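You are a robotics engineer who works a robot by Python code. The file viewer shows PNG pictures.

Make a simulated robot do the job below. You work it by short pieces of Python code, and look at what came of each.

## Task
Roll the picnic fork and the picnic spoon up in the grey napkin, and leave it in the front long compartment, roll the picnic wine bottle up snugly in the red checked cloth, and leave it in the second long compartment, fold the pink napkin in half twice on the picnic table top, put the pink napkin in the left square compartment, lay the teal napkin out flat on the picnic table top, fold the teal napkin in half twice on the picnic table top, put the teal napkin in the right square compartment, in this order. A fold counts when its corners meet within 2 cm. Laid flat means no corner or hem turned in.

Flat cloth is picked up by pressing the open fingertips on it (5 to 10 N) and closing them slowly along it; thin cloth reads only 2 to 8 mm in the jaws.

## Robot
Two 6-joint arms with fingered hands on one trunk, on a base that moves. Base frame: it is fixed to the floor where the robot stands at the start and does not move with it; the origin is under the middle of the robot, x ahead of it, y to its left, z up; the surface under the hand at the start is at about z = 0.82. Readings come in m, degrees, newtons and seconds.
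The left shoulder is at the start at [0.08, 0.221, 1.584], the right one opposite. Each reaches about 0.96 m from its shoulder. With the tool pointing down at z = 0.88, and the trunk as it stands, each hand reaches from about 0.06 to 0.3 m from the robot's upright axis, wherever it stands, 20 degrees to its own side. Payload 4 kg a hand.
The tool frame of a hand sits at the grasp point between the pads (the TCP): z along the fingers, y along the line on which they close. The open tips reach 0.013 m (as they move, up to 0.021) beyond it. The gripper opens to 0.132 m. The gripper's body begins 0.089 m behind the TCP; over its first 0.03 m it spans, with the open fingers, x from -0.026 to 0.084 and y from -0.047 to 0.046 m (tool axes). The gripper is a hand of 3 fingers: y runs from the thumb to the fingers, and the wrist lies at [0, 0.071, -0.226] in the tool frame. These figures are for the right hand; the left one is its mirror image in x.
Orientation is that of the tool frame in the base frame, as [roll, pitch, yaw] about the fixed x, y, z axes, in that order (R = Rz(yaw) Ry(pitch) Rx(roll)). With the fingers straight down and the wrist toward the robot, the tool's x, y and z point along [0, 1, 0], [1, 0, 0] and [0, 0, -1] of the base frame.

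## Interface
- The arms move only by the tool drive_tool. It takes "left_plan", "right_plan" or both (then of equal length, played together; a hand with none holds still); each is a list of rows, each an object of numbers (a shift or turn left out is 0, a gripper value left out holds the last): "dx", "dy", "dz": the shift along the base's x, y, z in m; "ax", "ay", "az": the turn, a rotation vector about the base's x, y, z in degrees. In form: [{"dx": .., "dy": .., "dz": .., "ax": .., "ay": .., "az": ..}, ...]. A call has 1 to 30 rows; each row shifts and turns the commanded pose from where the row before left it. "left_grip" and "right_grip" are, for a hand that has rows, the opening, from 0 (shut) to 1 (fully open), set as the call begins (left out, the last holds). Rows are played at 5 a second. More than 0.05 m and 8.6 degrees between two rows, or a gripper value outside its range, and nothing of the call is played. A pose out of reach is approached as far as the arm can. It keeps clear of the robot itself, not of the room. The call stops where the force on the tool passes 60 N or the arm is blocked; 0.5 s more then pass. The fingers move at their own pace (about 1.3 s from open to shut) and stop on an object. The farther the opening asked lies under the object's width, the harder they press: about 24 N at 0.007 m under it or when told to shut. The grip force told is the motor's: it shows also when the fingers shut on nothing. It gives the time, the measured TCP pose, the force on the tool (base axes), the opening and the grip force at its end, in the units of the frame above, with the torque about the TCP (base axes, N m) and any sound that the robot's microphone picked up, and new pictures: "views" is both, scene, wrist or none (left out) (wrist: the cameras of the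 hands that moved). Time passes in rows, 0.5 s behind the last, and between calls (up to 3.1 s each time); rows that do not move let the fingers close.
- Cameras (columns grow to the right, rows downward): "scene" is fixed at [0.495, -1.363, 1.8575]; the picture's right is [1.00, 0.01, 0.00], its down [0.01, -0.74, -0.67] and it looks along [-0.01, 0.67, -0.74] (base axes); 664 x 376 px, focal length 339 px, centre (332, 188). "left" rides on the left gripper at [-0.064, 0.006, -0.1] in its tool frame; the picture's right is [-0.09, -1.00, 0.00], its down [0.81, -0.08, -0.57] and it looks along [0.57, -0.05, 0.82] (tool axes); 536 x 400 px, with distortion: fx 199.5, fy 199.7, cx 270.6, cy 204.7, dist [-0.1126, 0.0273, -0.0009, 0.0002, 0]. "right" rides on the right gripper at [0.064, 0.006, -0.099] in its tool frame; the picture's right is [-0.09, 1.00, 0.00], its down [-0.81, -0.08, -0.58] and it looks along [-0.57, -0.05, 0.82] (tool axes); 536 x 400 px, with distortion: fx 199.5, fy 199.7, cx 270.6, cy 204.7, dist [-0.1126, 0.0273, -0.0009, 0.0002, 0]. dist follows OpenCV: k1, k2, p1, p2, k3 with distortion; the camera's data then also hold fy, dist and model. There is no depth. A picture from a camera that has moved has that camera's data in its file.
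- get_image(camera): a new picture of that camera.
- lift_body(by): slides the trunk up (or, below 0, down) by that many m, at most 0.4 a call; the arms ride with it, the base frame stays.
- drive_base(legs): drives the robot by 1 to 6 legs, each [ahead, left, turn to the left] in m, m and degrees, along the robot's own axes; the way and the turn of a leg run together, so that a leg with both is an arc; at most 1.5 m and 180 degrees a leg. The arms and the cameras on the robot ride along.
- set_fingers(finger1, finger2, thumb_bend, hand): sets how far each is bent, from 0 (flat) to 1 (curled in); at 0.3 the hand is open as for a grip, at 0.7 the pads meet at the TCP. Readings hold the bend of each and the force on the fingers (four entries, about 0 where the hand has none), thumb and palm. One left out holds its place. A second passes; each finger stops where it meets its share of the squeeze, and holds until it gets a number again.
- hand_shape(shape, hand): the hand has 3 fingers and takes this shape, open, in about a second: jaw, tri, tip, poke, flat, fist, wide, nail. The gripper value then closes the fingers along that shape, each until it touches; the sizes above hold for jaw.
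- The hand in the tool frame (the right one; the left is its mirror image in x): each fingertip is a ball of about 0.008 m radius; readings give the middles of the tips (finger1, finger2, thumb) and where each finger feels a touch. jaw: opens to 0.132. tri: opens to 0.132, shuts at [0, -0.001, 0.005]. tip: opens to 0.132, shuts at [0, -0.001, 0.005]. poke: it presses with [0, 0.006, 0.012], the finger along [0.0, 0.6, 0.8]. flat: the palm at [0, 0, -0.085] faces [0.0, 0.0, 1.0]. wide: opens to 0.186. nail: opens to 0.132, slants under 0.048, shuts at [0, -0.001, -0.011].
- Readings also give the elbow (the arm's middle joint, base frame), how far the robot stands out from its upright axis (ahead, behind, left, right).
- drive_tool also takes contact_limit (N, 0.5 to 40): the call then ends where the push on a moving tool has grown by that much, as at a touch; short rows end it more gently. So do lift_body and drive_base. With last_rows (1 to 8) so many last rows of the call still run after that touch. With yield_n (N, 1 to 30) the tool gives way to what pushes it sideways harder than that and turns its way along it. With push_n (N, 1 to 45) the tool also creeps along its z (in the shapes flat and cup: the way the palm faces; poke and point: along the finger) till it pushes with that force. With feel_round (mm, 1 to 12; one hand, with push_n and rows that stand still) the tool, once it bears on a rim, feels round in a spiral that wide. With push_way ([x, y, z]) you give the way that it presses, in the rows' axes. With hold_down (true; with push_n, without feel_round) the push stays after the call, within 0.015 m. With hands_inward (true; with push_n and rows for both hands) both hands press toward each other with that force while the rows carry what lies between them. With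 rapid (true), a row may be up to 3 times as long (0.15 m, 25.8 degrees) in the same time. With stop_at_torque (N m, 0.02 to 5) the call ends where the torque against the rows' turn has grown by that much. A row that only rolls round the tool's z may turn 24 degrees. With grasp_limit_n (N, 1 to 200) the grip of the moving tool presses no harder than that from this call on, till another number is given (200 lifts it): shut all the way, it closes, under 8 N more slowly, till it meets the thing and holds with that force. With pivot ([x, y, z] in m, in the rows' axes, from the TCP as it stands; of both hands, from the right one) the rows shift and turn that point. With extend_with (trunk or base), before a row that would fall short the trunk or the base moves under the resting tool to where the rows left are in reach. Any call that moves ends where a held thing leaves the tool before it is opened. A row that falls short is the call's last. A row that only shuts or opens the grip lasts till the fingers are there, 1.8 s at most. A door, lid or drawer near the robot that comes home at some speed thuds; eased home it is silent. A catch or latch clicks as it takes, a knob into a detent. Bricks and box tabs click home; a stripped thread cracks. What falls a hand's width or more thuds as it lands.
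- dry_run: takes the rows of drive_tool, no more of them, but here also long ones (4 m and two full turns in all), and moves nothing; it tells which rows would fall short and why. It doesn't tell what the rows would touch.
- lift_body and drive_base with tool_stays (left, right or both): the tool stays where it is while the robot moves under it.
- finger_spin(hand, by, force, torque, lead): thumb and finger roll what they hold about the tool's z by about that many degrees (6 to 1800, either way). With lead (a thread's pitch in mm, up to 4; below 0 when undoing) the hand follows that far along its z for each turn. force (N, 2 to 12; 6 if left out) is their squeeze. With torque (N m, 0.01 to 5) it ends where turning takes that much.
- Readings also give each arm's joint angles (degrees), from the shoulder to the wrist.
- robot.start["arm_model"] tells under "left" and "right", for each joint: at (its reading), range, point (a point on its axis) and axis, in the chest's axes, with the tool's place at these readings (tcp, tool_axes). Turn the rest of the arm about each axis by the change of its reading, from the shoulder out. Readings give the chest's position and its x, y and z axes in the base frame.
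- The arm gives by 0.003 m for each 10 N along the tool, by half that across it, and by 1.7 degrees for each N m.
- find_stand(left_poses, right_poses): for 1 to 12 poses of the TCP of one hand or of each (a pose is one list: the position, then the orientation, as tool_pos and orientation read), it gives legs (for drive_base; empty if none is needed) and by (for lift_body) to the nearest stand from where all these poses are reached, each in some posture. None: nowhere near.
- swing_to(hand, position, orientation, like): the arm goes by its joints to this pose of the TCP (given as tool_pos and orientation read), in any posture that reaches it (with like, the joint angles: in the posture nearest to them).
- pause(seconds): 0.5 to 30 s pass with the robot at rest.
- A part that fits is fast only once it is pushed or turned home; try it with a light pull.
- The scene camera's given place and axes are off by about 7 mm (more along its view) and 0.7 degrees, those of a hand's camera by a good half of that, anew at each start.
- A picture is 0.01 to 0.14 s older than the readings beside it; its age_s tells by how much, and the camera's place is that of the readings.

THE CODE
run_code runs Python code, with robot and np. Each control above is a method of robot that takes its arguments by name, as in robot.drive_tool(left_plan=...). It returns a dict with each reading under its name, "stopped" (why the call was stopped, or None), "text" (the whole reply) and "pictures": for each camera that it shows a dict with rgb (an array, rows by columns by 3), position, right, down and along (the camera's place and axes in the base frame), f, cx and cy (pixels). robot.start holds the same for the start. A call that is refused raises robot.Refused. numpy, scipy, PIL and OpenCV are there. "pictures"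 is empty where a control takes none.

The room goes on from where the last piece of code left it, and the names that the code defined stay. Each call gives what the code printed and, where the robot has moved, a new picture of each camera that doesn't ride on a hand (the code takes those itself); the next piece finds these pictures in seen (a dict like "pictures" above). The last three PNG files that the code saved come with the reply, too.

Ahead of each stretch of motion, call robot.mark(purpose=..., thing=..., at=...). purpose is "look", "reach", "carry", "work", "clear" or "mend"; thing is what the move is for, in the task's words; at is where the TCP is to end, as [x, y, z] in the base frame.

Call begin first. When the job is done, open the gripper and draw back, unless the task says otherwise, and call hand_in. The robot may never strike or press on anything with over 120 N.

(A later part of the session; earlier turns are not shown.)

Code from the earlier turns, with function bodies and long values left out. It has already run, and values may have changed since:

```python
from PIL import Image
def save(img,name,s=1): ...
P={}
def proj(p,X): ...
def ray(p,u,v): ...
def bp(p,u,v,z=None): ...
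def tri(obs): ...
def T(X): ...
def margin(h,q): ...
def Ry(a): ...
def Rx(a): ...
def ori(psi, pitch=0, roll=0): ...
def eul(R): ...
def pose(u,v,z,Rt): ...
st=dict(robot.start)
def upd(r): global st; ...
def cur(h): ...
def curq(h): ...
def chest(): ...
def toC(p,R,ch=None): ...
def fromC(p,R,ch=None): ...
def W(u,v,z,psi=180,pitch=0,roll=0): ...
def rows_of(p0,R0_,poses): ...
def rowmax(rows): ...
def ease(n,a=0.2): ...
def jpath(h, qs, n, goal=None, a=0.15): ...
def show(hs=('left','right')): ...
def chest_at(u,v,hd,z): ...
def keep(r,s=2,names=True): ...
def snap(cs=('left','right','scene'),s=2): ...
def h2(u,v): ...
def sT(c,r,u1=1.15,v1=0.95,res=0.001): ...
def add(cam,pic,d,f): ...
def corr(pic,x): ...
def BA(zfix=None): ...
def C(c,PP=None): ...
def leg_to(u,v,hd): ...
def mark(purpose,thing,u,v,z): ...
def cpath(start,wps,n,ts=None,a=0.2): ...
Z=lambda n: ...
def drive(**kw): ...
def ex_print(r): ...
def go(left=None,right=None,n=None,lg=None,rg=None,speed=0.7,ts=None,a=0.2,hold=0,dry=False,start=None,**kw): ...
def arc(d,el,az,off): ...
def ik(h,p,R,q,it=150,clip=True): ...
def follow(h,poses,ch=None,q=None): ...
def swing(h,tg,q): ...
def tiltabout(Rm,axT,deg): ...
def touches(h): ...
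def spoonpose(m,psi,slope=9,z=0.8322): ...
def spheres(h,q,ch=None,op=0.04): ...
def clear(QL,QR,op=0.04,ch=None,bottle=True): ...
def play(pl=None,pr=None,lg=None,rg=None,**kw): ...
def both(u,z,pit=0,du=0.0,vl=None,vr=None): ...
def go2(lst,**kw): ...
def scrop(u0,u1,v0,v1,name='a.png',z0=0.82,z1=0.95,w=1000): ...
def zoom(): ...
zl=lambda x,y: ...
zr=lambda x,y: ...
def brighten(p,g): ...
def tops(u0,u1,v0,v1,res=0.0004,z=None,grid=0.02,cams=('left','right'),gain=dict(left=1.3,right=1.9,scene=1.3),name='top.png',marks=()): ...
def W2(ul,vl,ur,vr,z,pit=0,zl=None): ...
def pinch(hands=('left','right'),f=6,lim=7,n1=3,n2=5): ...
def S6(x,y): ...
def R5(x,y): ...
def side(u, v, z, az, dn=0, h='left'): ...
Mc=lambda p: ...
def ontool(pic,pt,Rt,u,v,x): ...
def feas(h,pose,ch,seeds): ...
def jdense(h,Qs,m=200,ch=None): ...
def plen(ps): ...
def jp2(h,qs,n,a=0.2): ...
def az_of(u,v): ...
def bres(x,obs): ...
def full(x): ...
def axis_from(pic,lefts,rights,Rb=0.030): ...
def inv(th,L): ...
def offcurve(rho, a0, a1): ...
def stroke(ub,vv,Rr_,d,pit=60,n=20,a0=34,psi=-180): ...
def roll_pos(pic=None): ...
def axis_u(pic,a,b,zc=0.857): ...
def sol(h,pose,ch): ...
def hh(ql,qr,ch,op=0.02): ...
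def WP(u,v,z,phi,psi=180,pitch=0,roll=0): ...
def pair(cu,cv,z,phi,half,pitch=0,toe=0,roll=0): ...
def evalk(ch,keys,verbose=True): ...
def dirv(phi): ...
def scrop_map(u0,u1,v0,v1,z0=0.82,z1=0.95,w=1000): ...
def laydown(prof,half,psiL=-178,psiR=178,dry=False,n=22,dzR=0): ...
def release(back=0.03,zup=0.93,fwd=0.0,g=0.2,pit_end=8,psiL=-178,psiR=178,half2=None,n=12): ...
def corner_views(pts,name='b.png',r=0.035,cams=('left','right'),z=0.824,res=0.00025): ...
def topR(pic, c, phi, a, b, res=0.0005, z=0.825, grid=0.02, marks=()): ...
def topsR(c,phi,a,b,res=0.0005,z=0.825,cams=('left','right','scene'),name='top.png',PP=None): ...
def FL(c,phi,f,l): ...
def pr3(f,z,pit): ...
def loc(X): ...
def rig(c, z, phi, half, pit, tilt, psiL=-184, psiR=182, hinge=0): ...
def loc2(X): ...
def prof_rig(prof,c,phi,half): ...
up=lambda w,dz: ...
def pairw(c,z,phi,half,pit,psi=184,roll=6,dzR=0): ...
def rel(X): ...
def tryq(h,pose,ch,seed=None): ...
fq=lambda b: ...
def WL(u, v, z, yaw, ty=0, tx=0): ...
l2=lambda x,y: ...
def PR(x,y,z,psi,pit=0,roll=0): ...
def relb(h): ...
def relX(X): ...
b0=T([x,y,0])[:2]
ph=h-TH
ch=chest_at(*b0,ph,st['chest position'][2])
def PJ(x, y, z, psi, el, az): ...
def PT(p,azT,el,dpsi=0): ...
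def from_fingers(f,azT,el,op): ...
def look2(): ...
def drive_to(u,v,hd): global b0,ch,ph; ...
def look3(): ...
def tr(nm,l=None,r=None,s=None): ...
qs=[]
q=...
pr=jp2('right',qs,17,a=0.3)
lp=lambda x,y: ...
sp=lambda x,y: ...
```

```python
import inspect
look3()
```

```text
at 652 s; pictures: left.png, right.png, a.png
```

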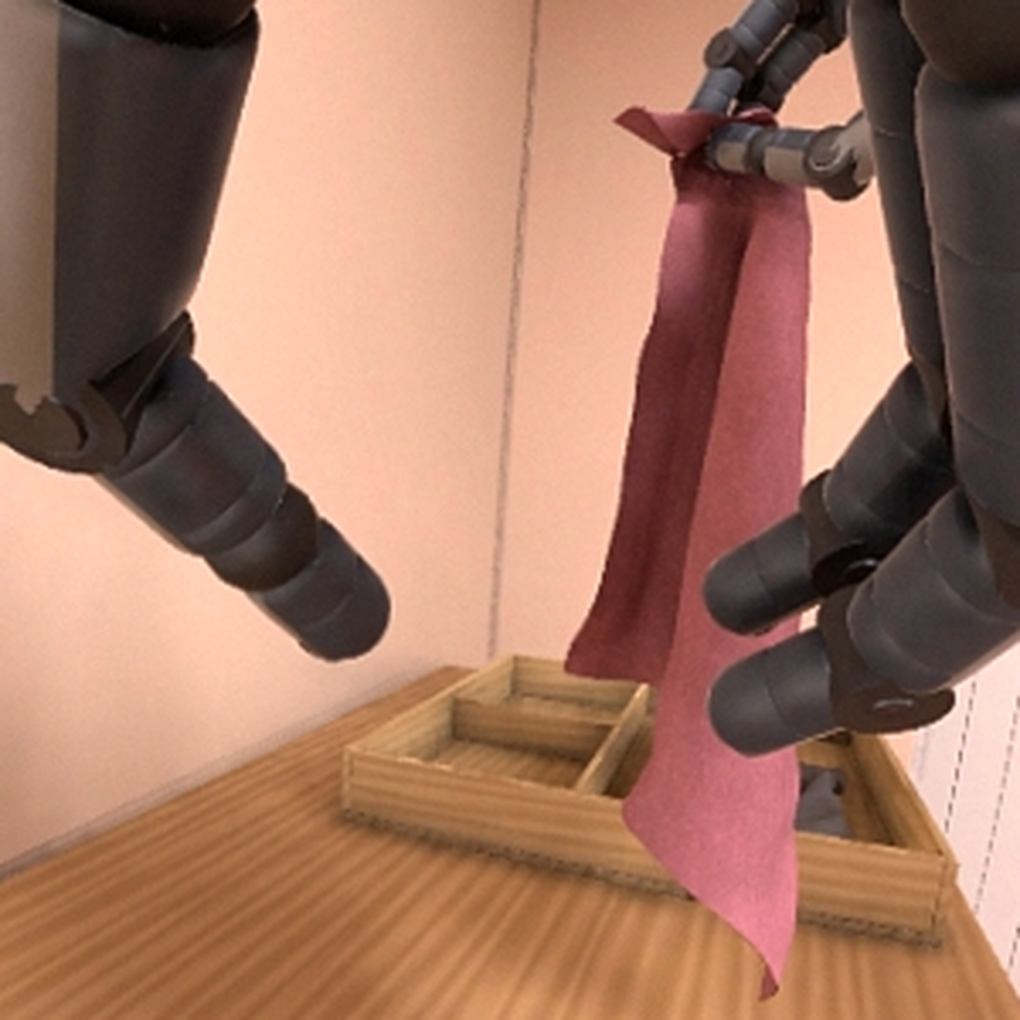

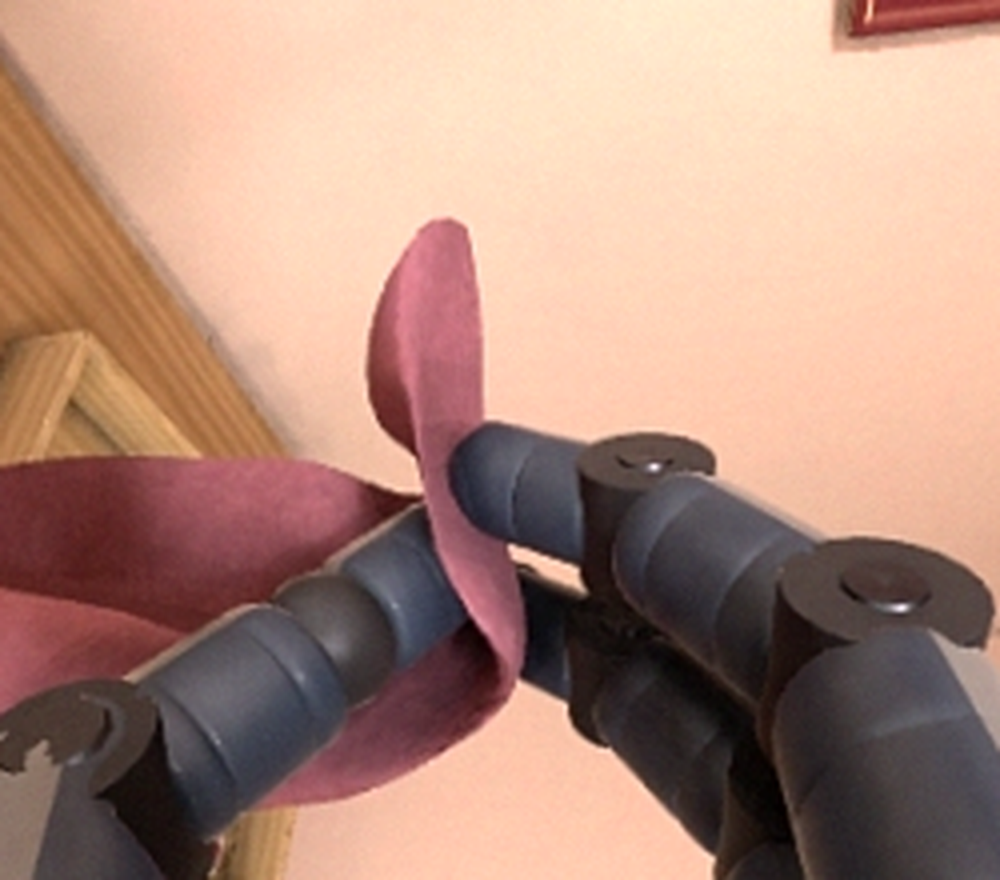

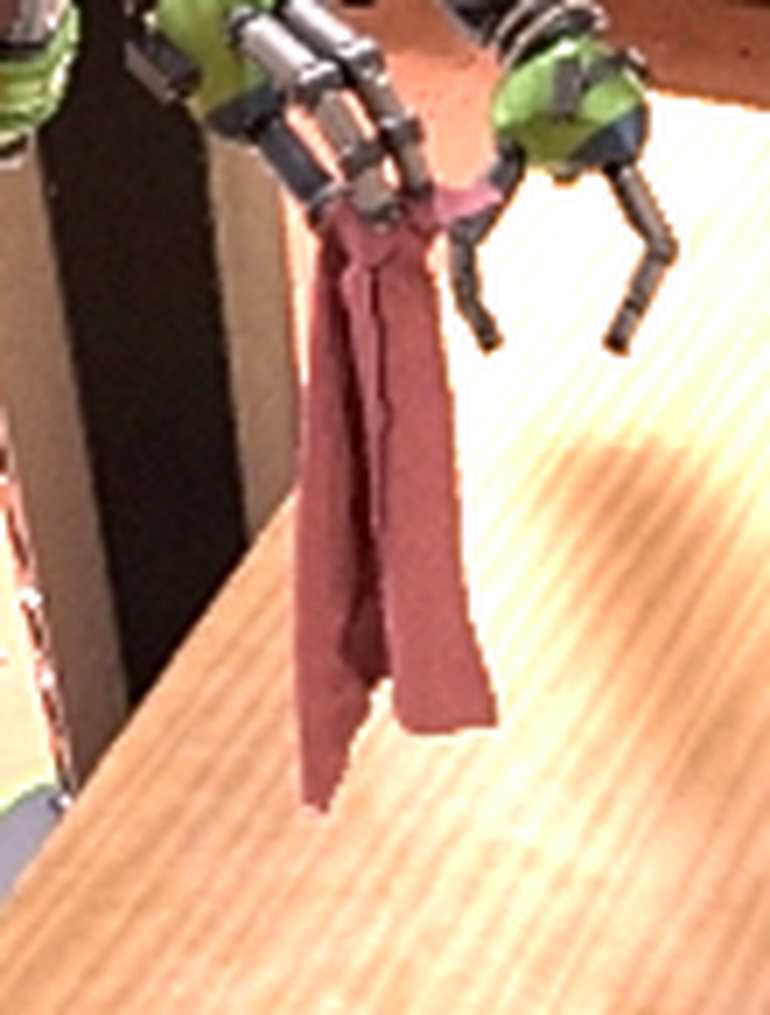

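```python
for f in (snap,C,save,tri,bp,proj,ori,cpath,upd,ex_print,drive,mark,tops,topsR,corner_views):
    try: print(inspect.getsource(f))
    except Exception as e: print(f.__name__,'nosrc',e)
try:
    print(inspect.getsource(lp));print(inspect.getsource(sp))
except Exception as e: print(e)
print(lp(0,0),lp(1020,1020),sp(0,0),sp(770,1015))
snap('left');snap('scene');snap('right');look3()
```

```text
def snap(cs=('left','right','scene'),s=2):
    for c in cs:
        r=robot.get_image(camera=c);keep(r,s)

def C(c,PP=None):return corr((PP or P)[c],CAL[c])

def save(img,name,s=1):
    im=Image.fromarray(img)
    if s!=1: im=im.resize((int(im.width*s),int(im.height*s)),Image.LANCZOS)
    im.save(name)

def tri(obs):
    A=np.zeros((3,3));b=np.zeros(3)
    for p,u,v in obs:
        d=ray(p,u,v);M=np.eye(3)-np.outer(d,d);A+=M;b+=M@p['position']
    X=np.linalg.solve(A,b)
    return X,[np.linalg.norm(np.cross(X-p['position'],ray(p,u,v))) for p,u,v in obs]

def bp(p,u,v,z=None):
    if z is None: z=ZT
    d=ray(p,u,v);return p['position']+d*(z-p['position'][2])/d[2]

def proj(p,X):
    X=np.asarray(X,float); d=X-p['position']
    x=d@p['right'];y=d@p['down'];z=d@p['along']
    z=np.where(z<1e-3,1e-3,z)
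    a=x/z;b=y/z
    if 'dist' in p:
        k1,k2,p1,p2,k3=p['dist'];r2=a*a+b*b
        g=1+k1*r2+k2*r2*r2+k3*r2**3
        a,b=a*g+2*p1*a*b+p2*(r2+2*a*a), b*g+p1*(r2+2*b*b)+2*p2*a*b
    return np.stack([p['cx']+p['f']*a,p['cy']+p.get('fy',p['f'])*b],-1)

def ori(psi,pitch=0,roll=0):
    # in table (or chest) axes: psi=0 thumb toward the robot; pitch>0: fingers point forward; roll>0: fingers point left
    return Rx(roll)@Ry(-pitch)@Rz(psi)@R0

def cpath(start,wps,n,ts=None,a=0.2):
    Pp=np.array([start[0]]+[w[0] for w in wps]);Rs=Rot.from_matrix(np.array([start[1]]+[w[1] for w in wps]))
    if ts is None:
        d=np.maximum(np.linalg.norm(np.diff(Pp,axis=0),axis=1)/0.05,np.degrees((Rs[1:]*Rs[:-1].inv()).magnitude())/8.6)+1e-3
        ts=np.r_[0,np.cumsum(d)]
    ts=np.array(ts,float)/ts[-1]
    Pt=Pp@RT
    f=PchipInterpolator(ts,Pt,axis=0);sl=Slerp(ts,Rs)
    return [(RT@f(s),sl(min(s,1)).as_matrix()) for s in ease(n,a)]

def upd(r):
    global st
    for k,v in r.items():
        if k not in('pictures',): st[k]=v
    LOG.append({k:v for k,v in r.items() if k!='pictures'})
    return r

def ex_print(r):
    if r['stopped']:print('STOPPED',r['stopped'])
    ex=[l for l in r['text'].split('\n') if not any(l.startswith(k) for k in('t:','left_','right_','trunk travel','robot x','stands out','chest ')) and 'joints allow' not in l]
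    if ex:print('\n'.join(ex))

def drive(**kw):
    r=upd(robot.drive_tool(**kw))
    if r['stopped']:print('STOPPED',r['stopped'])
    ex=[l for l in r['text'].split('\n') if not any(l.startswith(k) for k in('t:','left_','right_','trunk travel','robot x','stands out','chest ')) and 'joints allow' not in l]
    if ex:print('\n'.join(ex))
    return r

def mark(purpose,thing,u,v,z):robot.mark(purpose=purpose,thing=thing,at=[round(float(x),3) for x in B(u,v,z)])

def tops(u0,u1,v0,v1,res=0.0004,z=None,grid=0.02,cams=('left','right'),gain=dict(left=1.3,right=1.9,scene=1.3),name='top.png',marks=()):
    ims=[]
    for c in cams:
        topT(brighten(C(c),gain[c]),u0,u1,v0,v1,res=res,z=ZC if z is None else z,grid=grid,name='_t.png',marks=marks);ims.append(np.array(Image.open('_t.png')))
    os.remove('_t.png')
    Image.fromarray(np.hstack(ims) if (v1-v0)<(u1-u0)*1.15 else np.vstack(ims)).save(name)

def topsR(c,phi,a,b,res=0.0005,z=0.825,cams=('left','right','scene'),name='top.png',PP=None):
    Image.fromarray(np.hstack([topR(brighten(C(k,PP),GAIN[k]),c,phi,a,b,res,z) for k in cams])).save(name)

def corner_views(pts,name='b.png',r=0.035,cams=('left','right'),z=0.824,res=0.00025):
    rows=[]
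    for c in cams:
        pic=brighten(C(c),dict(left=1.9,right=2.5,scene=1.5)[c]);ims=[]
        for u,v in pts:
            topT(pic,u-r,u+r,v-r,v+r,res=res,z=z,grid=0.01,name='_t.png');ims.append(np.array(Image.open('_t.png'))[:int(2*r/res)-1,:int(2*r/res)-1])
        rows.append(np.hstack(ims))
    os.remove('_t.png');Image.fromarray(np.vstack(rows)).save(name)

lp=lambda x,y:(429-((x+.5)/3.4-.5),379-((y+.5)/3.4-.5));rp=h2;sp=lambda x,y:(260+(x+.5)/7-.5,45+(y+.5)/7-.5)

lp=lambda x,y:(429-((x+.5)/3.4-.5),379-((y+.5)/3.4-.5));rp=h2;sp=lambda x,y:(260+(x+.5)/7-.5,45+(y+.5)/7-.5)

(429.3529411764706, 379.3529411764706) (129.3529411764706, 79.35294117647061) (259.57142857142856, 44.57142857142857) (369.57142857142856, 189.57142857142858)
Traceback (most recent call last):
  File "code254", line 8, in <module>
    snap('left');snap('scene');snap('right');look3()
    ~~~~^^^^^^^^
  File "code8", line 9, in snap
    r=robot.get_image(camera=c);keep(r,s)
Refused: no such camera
at 652 s; pictures: none, as the robot has not moved
```

```python
snap();look3()
print(st['left_force'],st['right_force'],st['right_opening'] if 'right_opening' in st else [k for k in st])
```

```text
[-0.3, 0.1, 0.5] [-0.3, 0.0, 0.4] 0.0
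at 656 s; pictures: left.png, right.png, a.png
```

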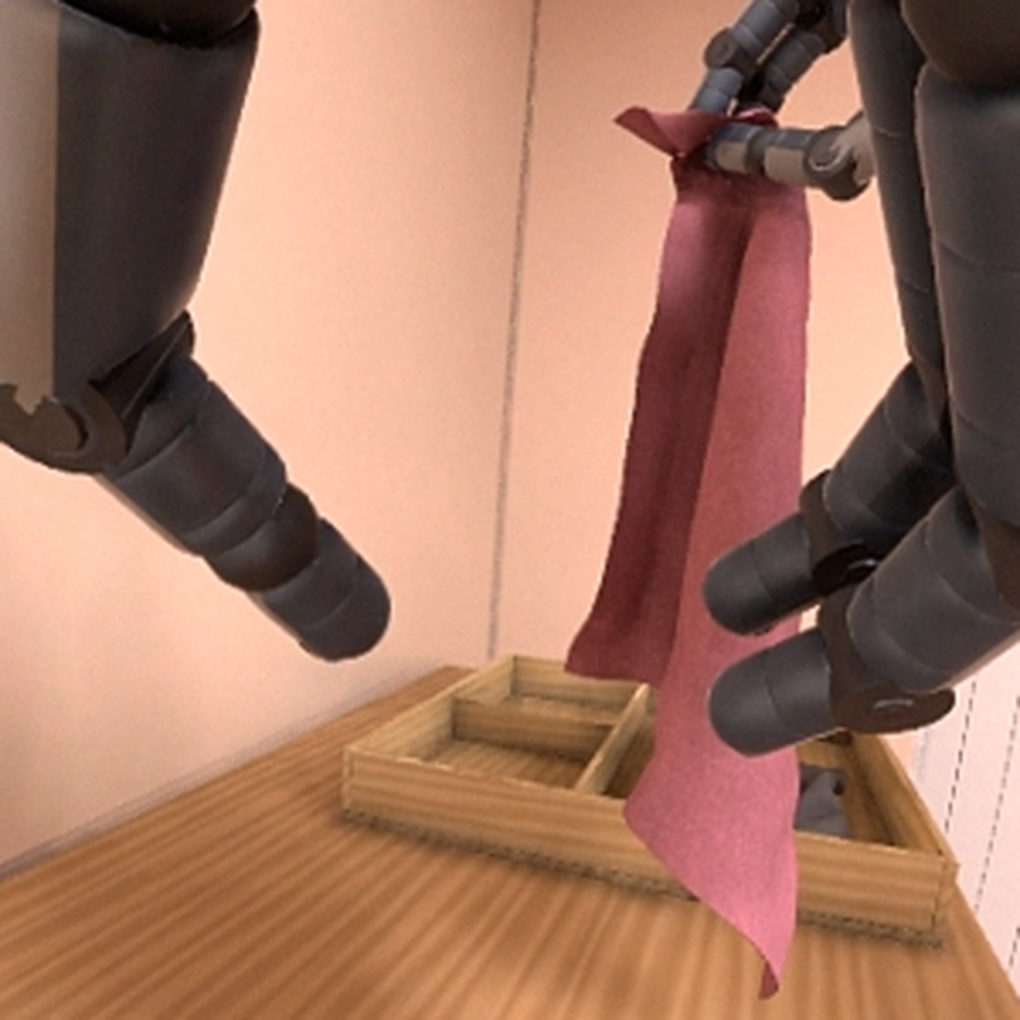

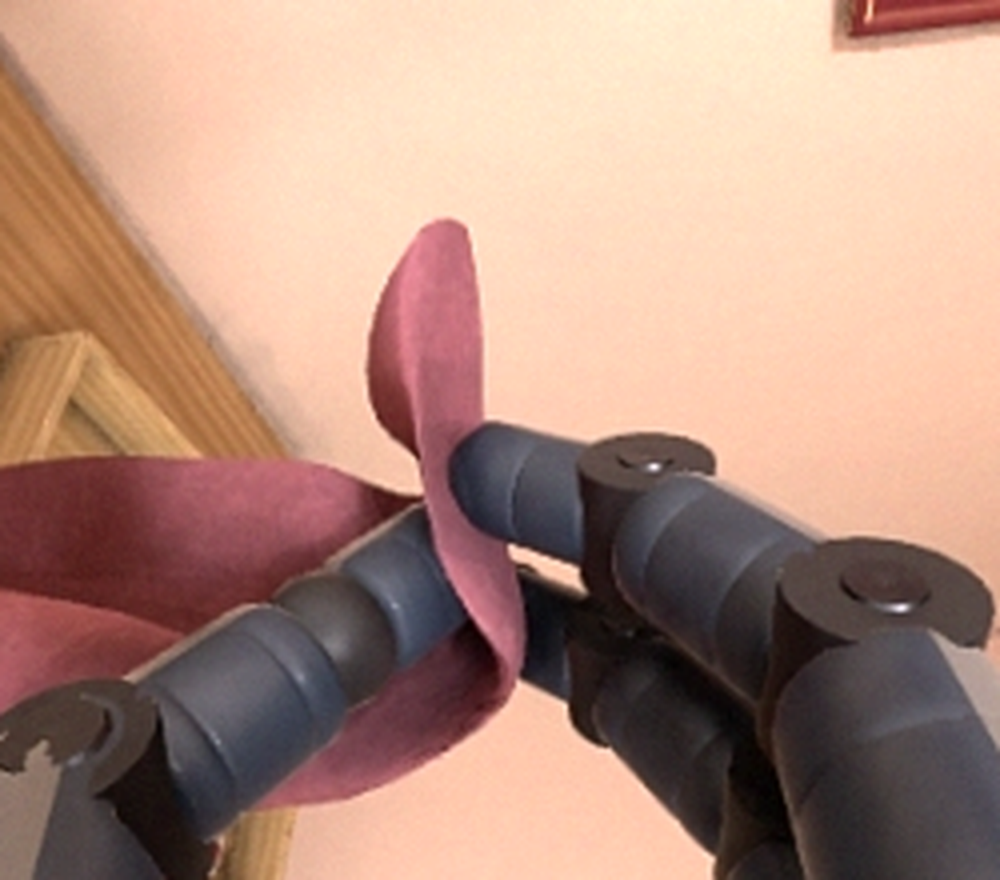

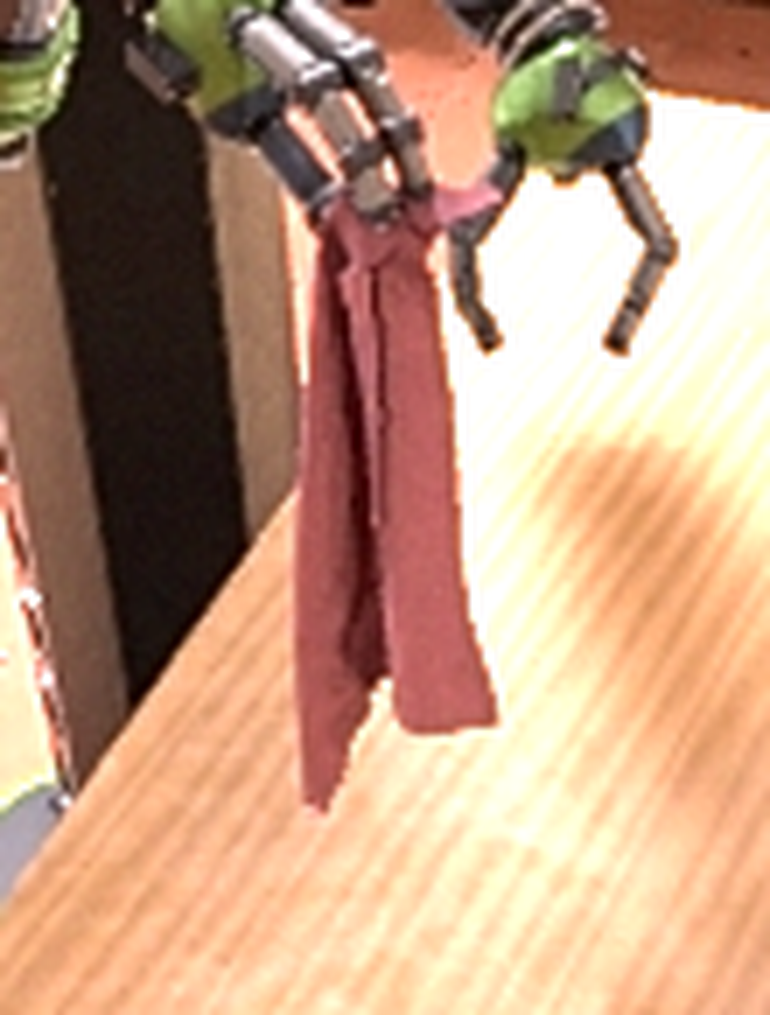

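```python
K1=tr('K1',l=(567,669),s=(497,725));Kb=tr('bottom',l=(765,998),s=(316,812));A4=tr('A4',l=(615,122),r=(445,218),s=(500,195))
tr('K1 fold end',l=(655,682),s=(402,732))
from PIL import ImageDraw
im=Image.open('a.png');d=ImageDraw.Draw(im);L=C('left')
def s_px(X):
    q=proj(C('scene'),X);return ((q[0]-260+.5)*7-.5,(q[1]-45+.5)*7-.5)
for nm,px,col in(('K2',(625,815),'blue'),('e',(655,750),'green'),('f',(797,900),'yellow'),('g',(705,905),'cyan')):
  for t in np.arange(0.14,0.34,0.02):
    X=L['position']+ray(L,*lp(*px))*t;x,y=s_px(X);d.ellipse([x-3,y-3,x+3,y+3],fill=col)
    if nm=='K2':d.text((x+5,y),'%.2f'%t,fill=col);print(round(t,2),relX(X),T(X).round(3),round(x),round(y))
im.save('a.png');print(relX(L['position']),relX(C('scene')['position']))
```

```text
K1 rob [ 0.71  -0.026  1.053] tab [ 0.59  -0.267  1.053] [0.001 0.001]
bottom rob [ 0.594 -0.089  0.914] tab [ 0.465 -0.226  0.914] [0.002 0.002]
A4 rob [0.627 0.012 1.29 ] tab [ 0.561 -0.181  1.29 ] [0.004 0.008 0.005]
K1 fold end rob [ 0.69  -0.07   1.048] tab [ 0.544 -0.283  1.048] [0.001 0.001]
0.14 [0.499 0.077 1.083] [ 0.521 -0.043  1.083] 516 408
0.16 [0.513 0.067 1.075] [ 0.524 -0.061  1.075] 509 439
0.18 [0.528 0.056 1.066] [ 0.526 -0.078  1.066] 503 470
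0.2 [0.543 0.046 1.058] [ 0.528 -0.096  1.058] 496 502
0.22 [0.557 0.035 1.049] [ 0.531 -0.114  1.049] 489 534
0.24 [0.572 0.024 1.04 ] [ 0.533 -0.132  1.04 ] 482 566
0.26 [0.587 0.014 1.032] [ 0.535 -0.15   1.032] 475 598
0.28 [0.601 0.003 1.023] [ 0.537 -0.168  1.023] 468 631
0.3 [ 0.616 -0.007  1.015] [ 0.54  -0.186  1.015] 461 664
0.32 [ 0.631 -0.018  1.006] [ 0.542 -0.204  1.006] 453 697
[0.396 0.151 1.144] [ 1.556 -0.375  1.859]
at 656 s; pictures: a.png
```

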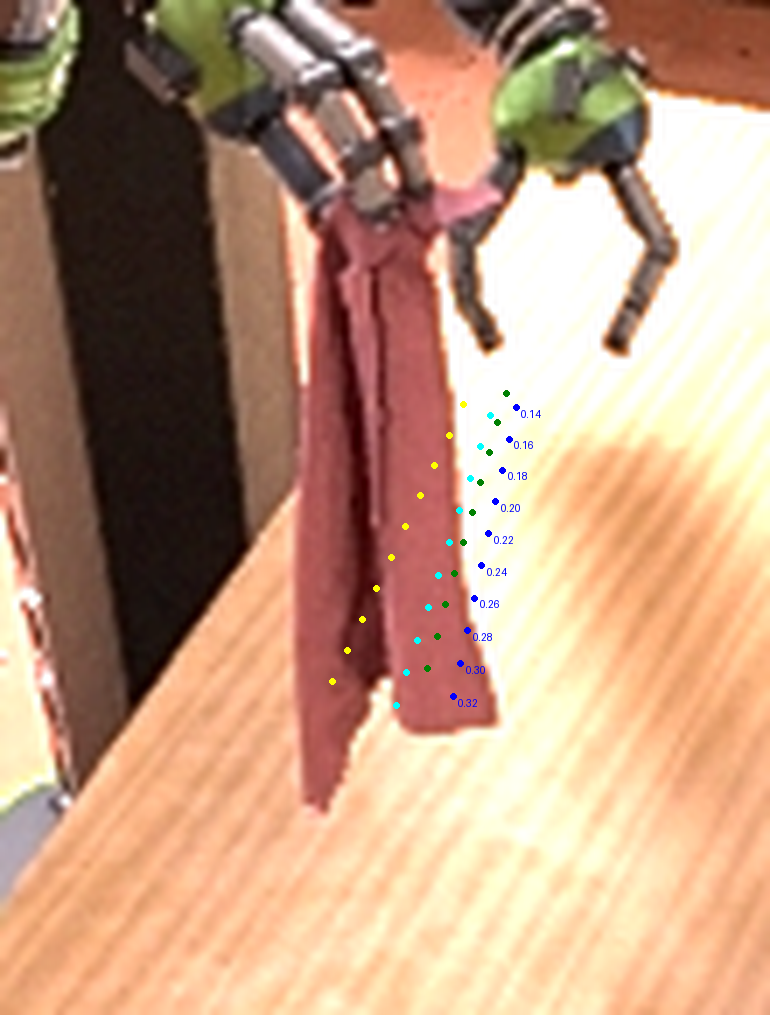

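```python
save(np.clip(P['right']['rgb'][100:330,0:300]*2.8,0,255).astype(np.uint8),'right.png',4)
save(np.clip((P['left']['rgb'][80:370,180:280][::-1,::-1]/255.)**0.6*330,0,255).astype(np.uint8),'left.png',5)
g=P['scene']['rgb'][68:165,298:338].astype(float)
save(np.clip((g-15)*3.6,0,255).astype(np.uint8),'a.png',14)
```

```text
at 656 s; pictures: right.png, left.png, a.png
```

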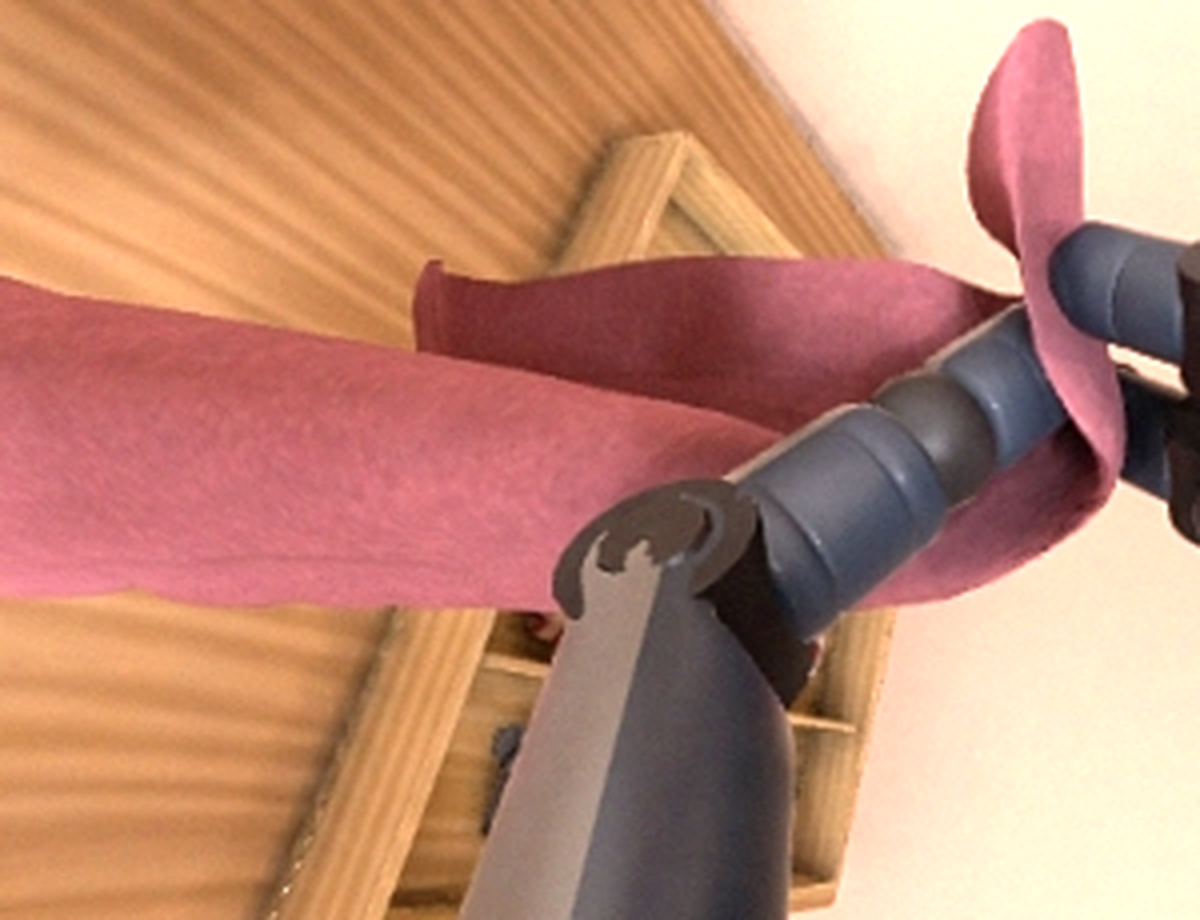

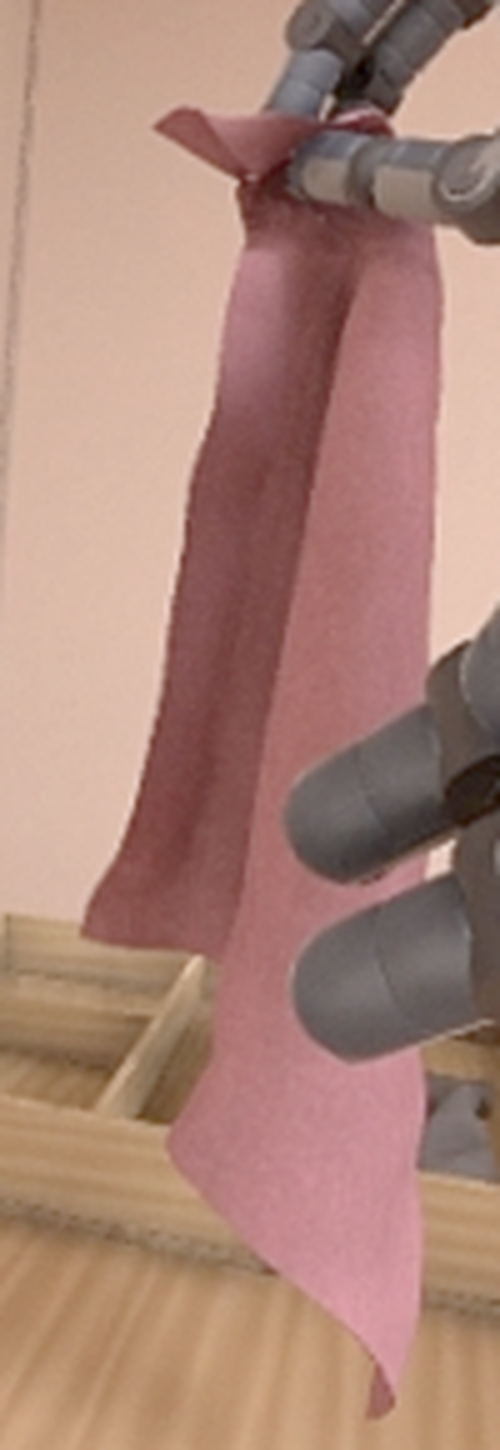

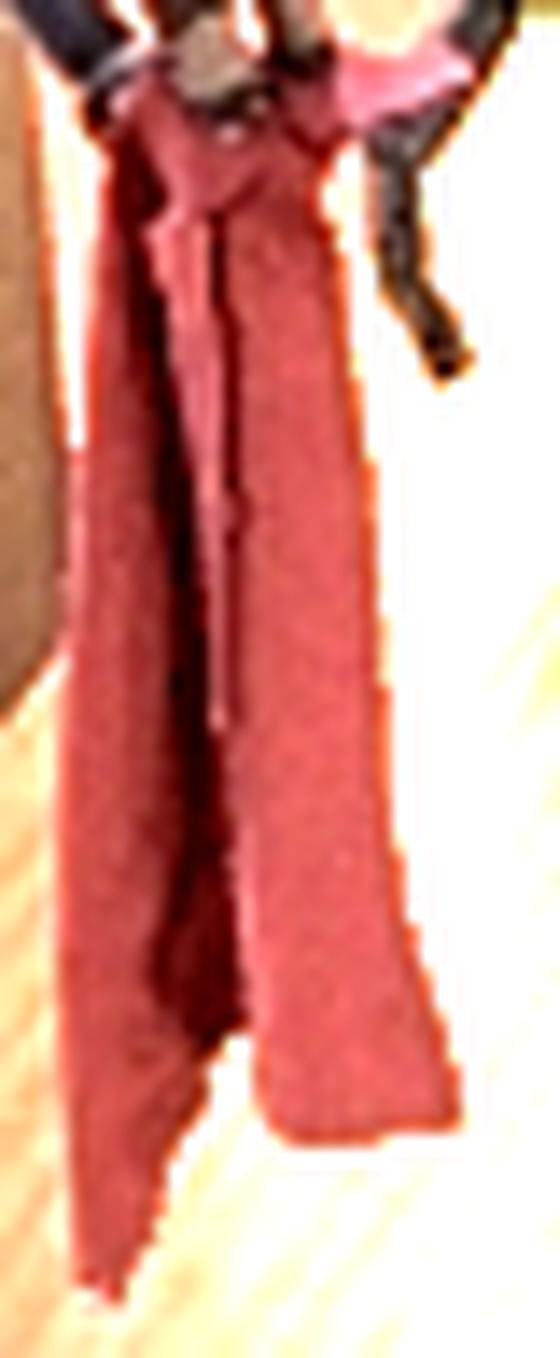

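```python
rp2=lambda x,y:((x+.5)/4-.5,100+(y+.5)/4-.5)
def tr3(nm,l=None,r=None,s=None):
    o=[(C(c),*f(*q)) for c,f,q in(('left',lp,l),('right',rp2,r),('scene',sp,s)) if q is not None]
    X,e=tri(o);print(nm,'rob',relX(X),np.round(e,4));return X
K1=tr3('K1',l=(567,669),r=(436,261),s=(497,725))
tr3('K1 lr',l=(567,669),r=(436,261));tr3('K1 rs',r=(436,261),s=(497,725))
print(relX(C('right')['position']))
# free edge as seen by the right camera, matched to the left silhouette
for r_ in((520,280),(700,257),(900,262)):
    best=None
    for l_ in [(x,y) for y,x in zip(np.arange(200,669,4),np.interp(np.arange(200,669,4),[200,250,340,380,500,610,669],[675,668,648,637,620,595,567]))]:
        X,e=tri([(C('left'),*lp(*l_)),(C('right'),*rp2(*r_))])
        if best is None or sum(e)<best[0]:best=(sum(e),l_,X)
    print(r_,np.round(best[1]),relX(best[2]),round(best[0],4),np.round(s_px(best[2])))
for az in(-70,-80,-90,-100,-110):
  for el in(47,60):
    for xy in((0.70,-0.045),(0.70,0.06)):
        q,e=tryq('left',PJ(*xy,1.07,az-90,el,az),ch,curq('left'));print(az,el,xy,q.round(),round(e,4),round(margin('left',q),1))
```

```text
K1 rob [ 0.71  -0.025  1.053] [0.001 0.001 0.   ]
K1 lr rob [ 0.71  -0.026  1.053] [0.001 0.001]
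K1 rs rob [ 0.711 -0.025  1.053] [0. 0.]
[ 0.525 -0.013  1.34 ]
(520, 280) [615. 520.] [ 0.679 -0.03   1.136] 0.0001 [462. 561.]
(700, 257) [650. 332.] [ 0.655 -0.025  1.221] 0.0001 [448. 384.]
(900, 262) [673. 216.] [ 0.648 -0.027  1.271] 0.0 [435. 283.]
-70 47 (0.7, -0.045) [ -15.   21.   80.    7.  -43. -129.] 0.0001 42.8
-70 47 (0.7, 0.06) [  -4.   18.   84.   21.  -47. -145.] 0.0 27.4
-70 60 (0.7, -0.045) [ -12.   18.   77.   25.  -31. -137.] 0.0 35.0
-70 60 (0.7, 0.06) [  -0.   16.   80.   40.  -38. -154.] 0.0 17.8
-80 47 (0.7, -0.045) [ -13.   24.   75.   23.  -44. -147.] 0.0001 24.6
-80 47 (0.7, 0.06) [  -1.   22.   78.   33.  -51. -160.] 0.0001 11.9
-80 60 (0.7, -0.045) [ -10.   23.   71.   44.  -37. -158.] 0.0 13.6
-80 60 (0.7, 0.06) [   2.   21.   73.   53.  -46. -169.] 0.0 2.6
-90 47 (0.7, -0.045) [ -11.   29.   68.   36.  -48. -164.] 0.0 8.4
-90 47 (0.7, 0.06) [   0.   27.   71.   43.  -56. -172.] 0.0074 0.0
-90 60 (0.7, -0.045) [  -7.   28.   62.   56.  -44. -172.] 0.0124 0.0
-90 60 (0.7, 0.06) [   3.   27.   64.   60.  -53. -172.] 0.0478 0.0
-100 47 (0.7, -0.045) [  -9.   34.   59.   45.  -53. -172.] 0.0307 0.0
-100 47 (0.7, 0.06) [   1.   32.   62.   49.  -61. -172.] 0.0675 0.0
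-100 60 (0.7, -0.045) [  -6.   35.   52.   63.  -51. -172.] 0.0733 0.0
-100 60 (0.7, 0.06) [   4.   34.   54.   64.  -61. -172.] 0.0973 0.0
-110 47 (0.7, -0.045) [  -8.   40.   50.   51.  -58. -172.] 0.0921 0.0
-110 47 (0.7, 0.06) [   1.   38.   53.   53.  -67. -172.] 0.1197 0.0
-110 60 (0.7, -0.045) [  -6.   41.   42.   66.  -58. -172.] 0.1223 0.0
-110 60 (0.7, 0.06) [   4.   40.   44.   66.  -67. -172.] 0.1417 0.0
at 656 s; pictures: none, as the robot has not moved
```

```python
for az in(45,55,63,75):
    for xy in((0.62,-0.06),(0.58,-0.08)):
        q,e=tryq('right',PJ(*xy,1.31,az-3,76,az),ch,curq('right'));print('R',az,xy,q.round(),round(e,4),round(margin('right',q),1))
for az in(-60,-70,-80):
  for el in(60,70,80):
    for p in((0.64,-0.03,1.07),(0.61,0.07,1.10)):
        q,e=tryq('left',PJ(*p,az-90,el,az),ch,curq('left'));print(az,el,p,q.round(),round(e,4),round(margin('left',q),1))
```

```text
R 45 (0.62, -0.06) [  -2.   19.  123.   27. -112.  -24.] 0.0 2.7
R 45 (0.58, -0.08) [   1.   14.  130.   30. -115.  -24.] 0.0042 0.0
R 55 (0.62, -0.06) [   1.   22.  117.   34. -115.  -33.] 0.0 0.2
R 55 (0.58, -0.08) [   4.   17.  125.   36. -115.  -33.] 0.0218 0.0
R 63 (0.62, -0.06) [   3.   25.  112.   38. -115.  -40.] 0.0124 0.0
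R 63 (0.58, -0.08) [   6.   20.  120.   41. -115.  -40.] 0.0368 0.0
R 75 (0.62, -0.06) [   4.   30.  104.   42. -115.  -51.] 0.0341 0.0
R 75 (0.58, -0.08) [   7.   25.  112.   45. -115.  -50.] 0.06 0.0
-60 60 (0.64, -0.03, 1.07) [ -16.    5.   94.   -1.  -32. -109.] 0.0 52.8
-60 60 (0.61, 0.07, 1.1) [  -3.   -1.  107.   19.  -40. -130.] 0.0 40.2
-60 70 (0.64, -0.03, 1.07) [ -15.    4.   91.   10.  -20. -113.] 0.0 56.5
-60 70 (0.61, 0.07, 1.1) [  -1.   -3.  103.   35.  -31. -139.] 0.0 33.1
-60 80 (0.64, -0.03, 1.07) [ -14.    3.   85.   45.   -8. -142.] 0.0 30.0
-60 80 (0.61, 0.07, 1.1) [   1.   -4.   97.   61.  -23. -158.] 0.0001 14.2
-70 60 (0.64, -0.03, 1.07) [ -12.    8.   91.   23.  -34. -135.] 0.0 37.3
-70 60 (0.61, 0.07, 1.1) [   1.    3.  102.   35.  -46. -148.] 0.0 24.4
-70 70 (0.64, -0.03, 1.07) [ -10.    7.   86.   43.  -26. -148.] 0.0 24.1
-70 70 (0.61, 0.07, 1.1) [   3.    1.   98.   52.  -40. -157.] 0.0 15.3
-70 80 (0.64, -0.03, 1.07) [  -9.    7.   80.   75.  -21. -172.] 0.0096 0.0
-70 80 (0.61, 0.07, 1.1) [   5.    1.   92.   72.  -36. -170.] 0.0 2.1
-80 60 (0.64, -0.03, 1.07) [  -9.   12.   85.   40.  -40. -154.] 0.0 17.7
-80 60 (0.61, 0.07, 1.1) [   4.    7.   97.   47.  -54. -161.] 0.0 11.5
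-80 70 (0.64, -0.03, 1.07) [  -7.   12.   80.   60.  -35. -166.] 0.0 5.6
-80 70 (0.61, 0.07, 1.1) [   6.    7.   92.   62.  -50. -168.] 0.0001 4.4
-80 80 (0.64, -0.03, 1.07) [  -6.   12.   75.   81.  -34. -172.] 0.0472 0.0
-80 80 (0.61, 0.07, 1.1) [   7.    7.   86.   77.  -48. -172.] 0.0226 0.0
at 656 s; pictures: none, as the robot has not moved
```

```python
wr=PJ(0.625,-0.06,1.31,47,74,50);wl=PJ(0.635,0.08,1.11,-162,62,-72)
for h,w in(('right',wr),('left',wl)):
    q,e=tryq(h,w,ch,curq(h));print(q.round(),e,margin(h,q))
robot.mark(purpose='mend',thing='pink napkin',at=[round(float(x),3) for x in wl[0]])
go(wl,wr,n=12,lg=0.45,rg=0,a=0.3)
snap();look3();print(relb('left'),relb('right'))
```

```text
[  -1.   22.  119.   30. -115.  -28.] 0.003066497850923001 0.0
[   3.    7.   97.   42.  -48. -152.] 2.0035432008889602e-07 19.502851690386763
right n 12 ik err 0.0052 margin 0.0 maxdq 3.4 end [  -1.   23.  119.   30. -115.  -28.]
[0.635 0.08  1.109] [ 0.626 -0.062  1.31 ]
at 661 s; pictures: scene, left.png, right.png, a.png
```

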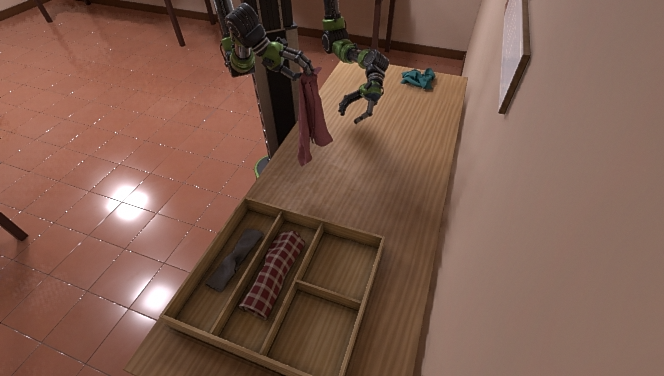

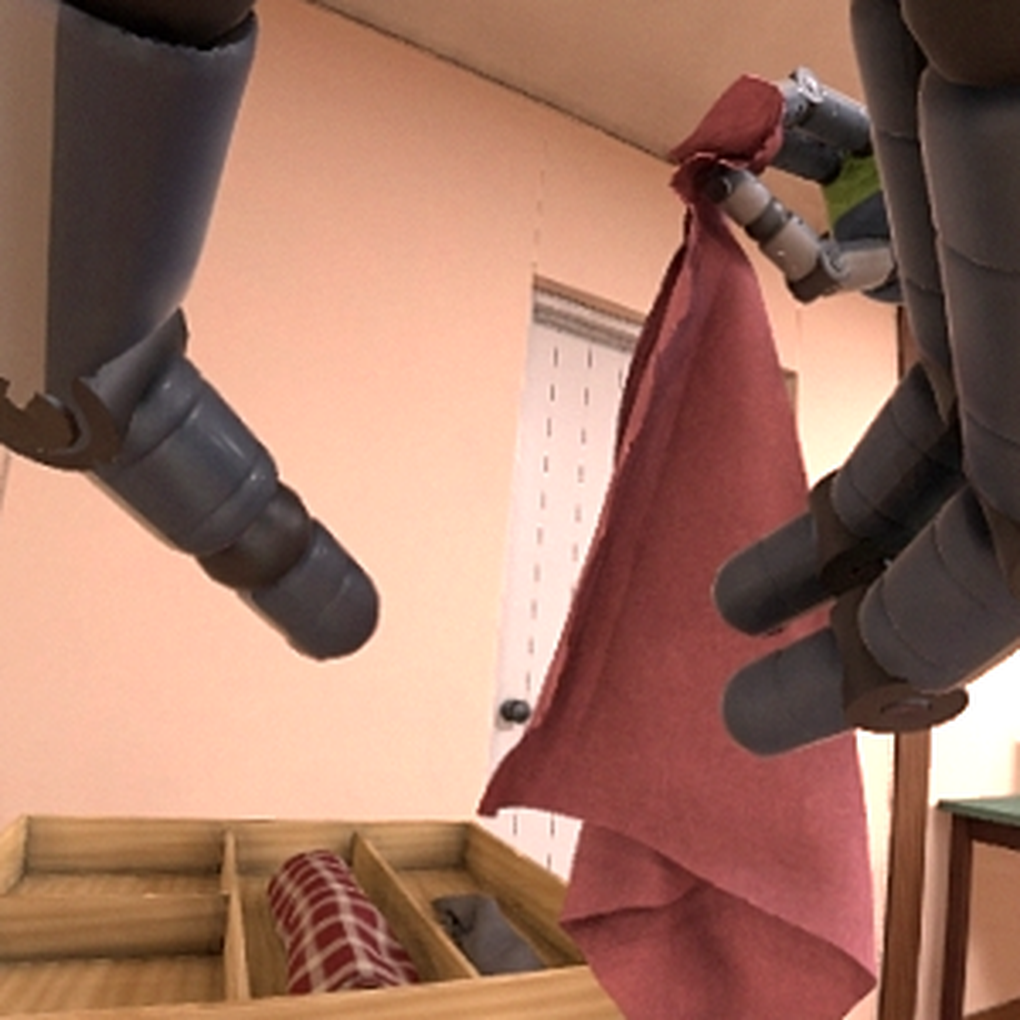

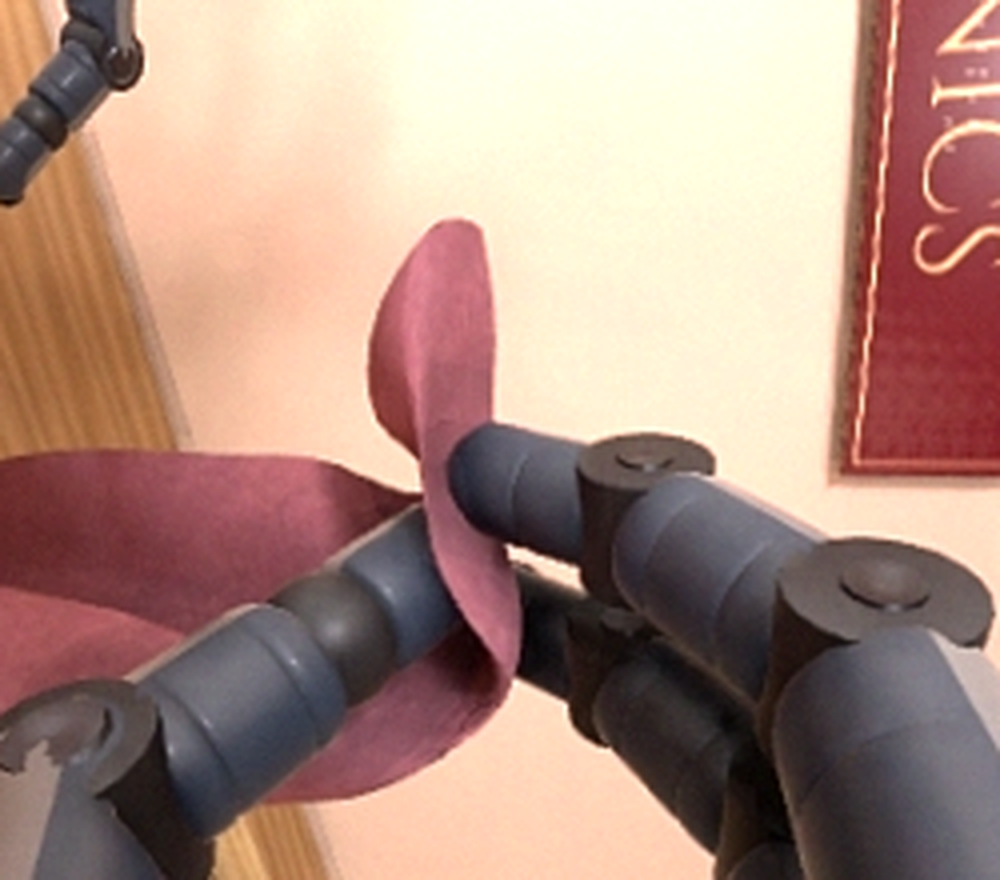

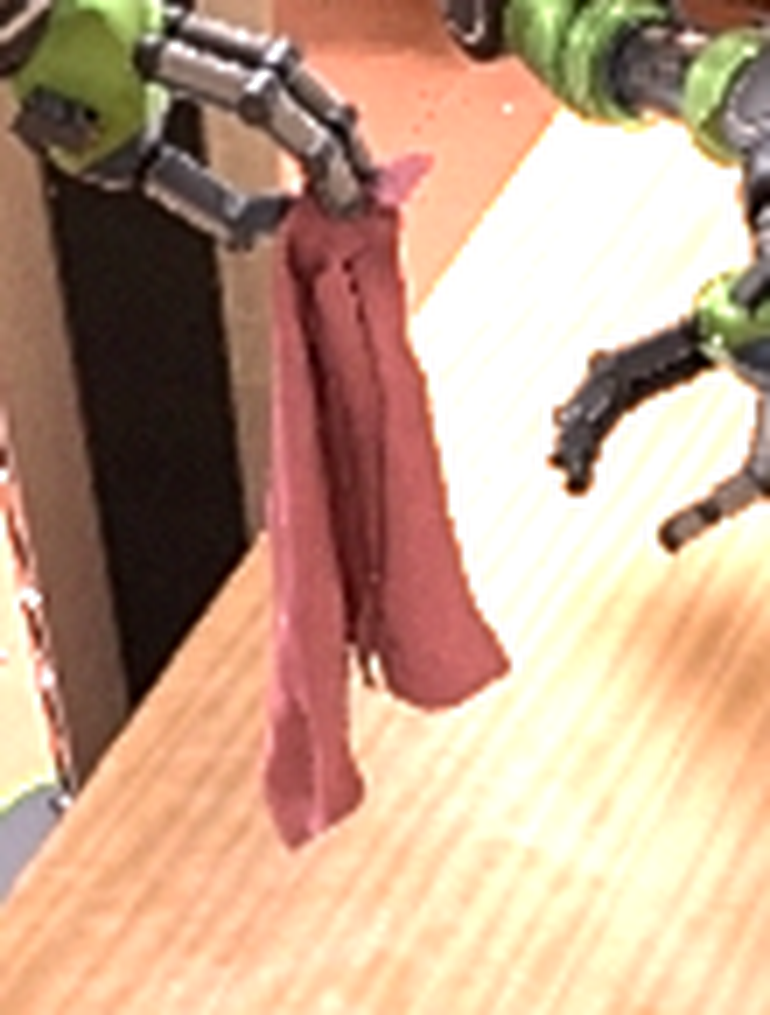

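```python
snap()
save(np.clip((P['left']['rgb'][20:250,160:320][::-1,::-1]/255.)**0.7*400,0,255).astype(np.uint8),'left.png',6)
save(np.clip(P['right']['rgb'][100:330,0:300]*2.8,0,255).astype(np.uint8),'right.png',4)
g=P['scene']['rgb'][65:170,293:338].astype(float)
save(np.clip((g-15)*3.2,0,255).astype(np.uint8),'a.png',13)
```

```text
at 662 s; pictures: left.png, right.png, a.png
```

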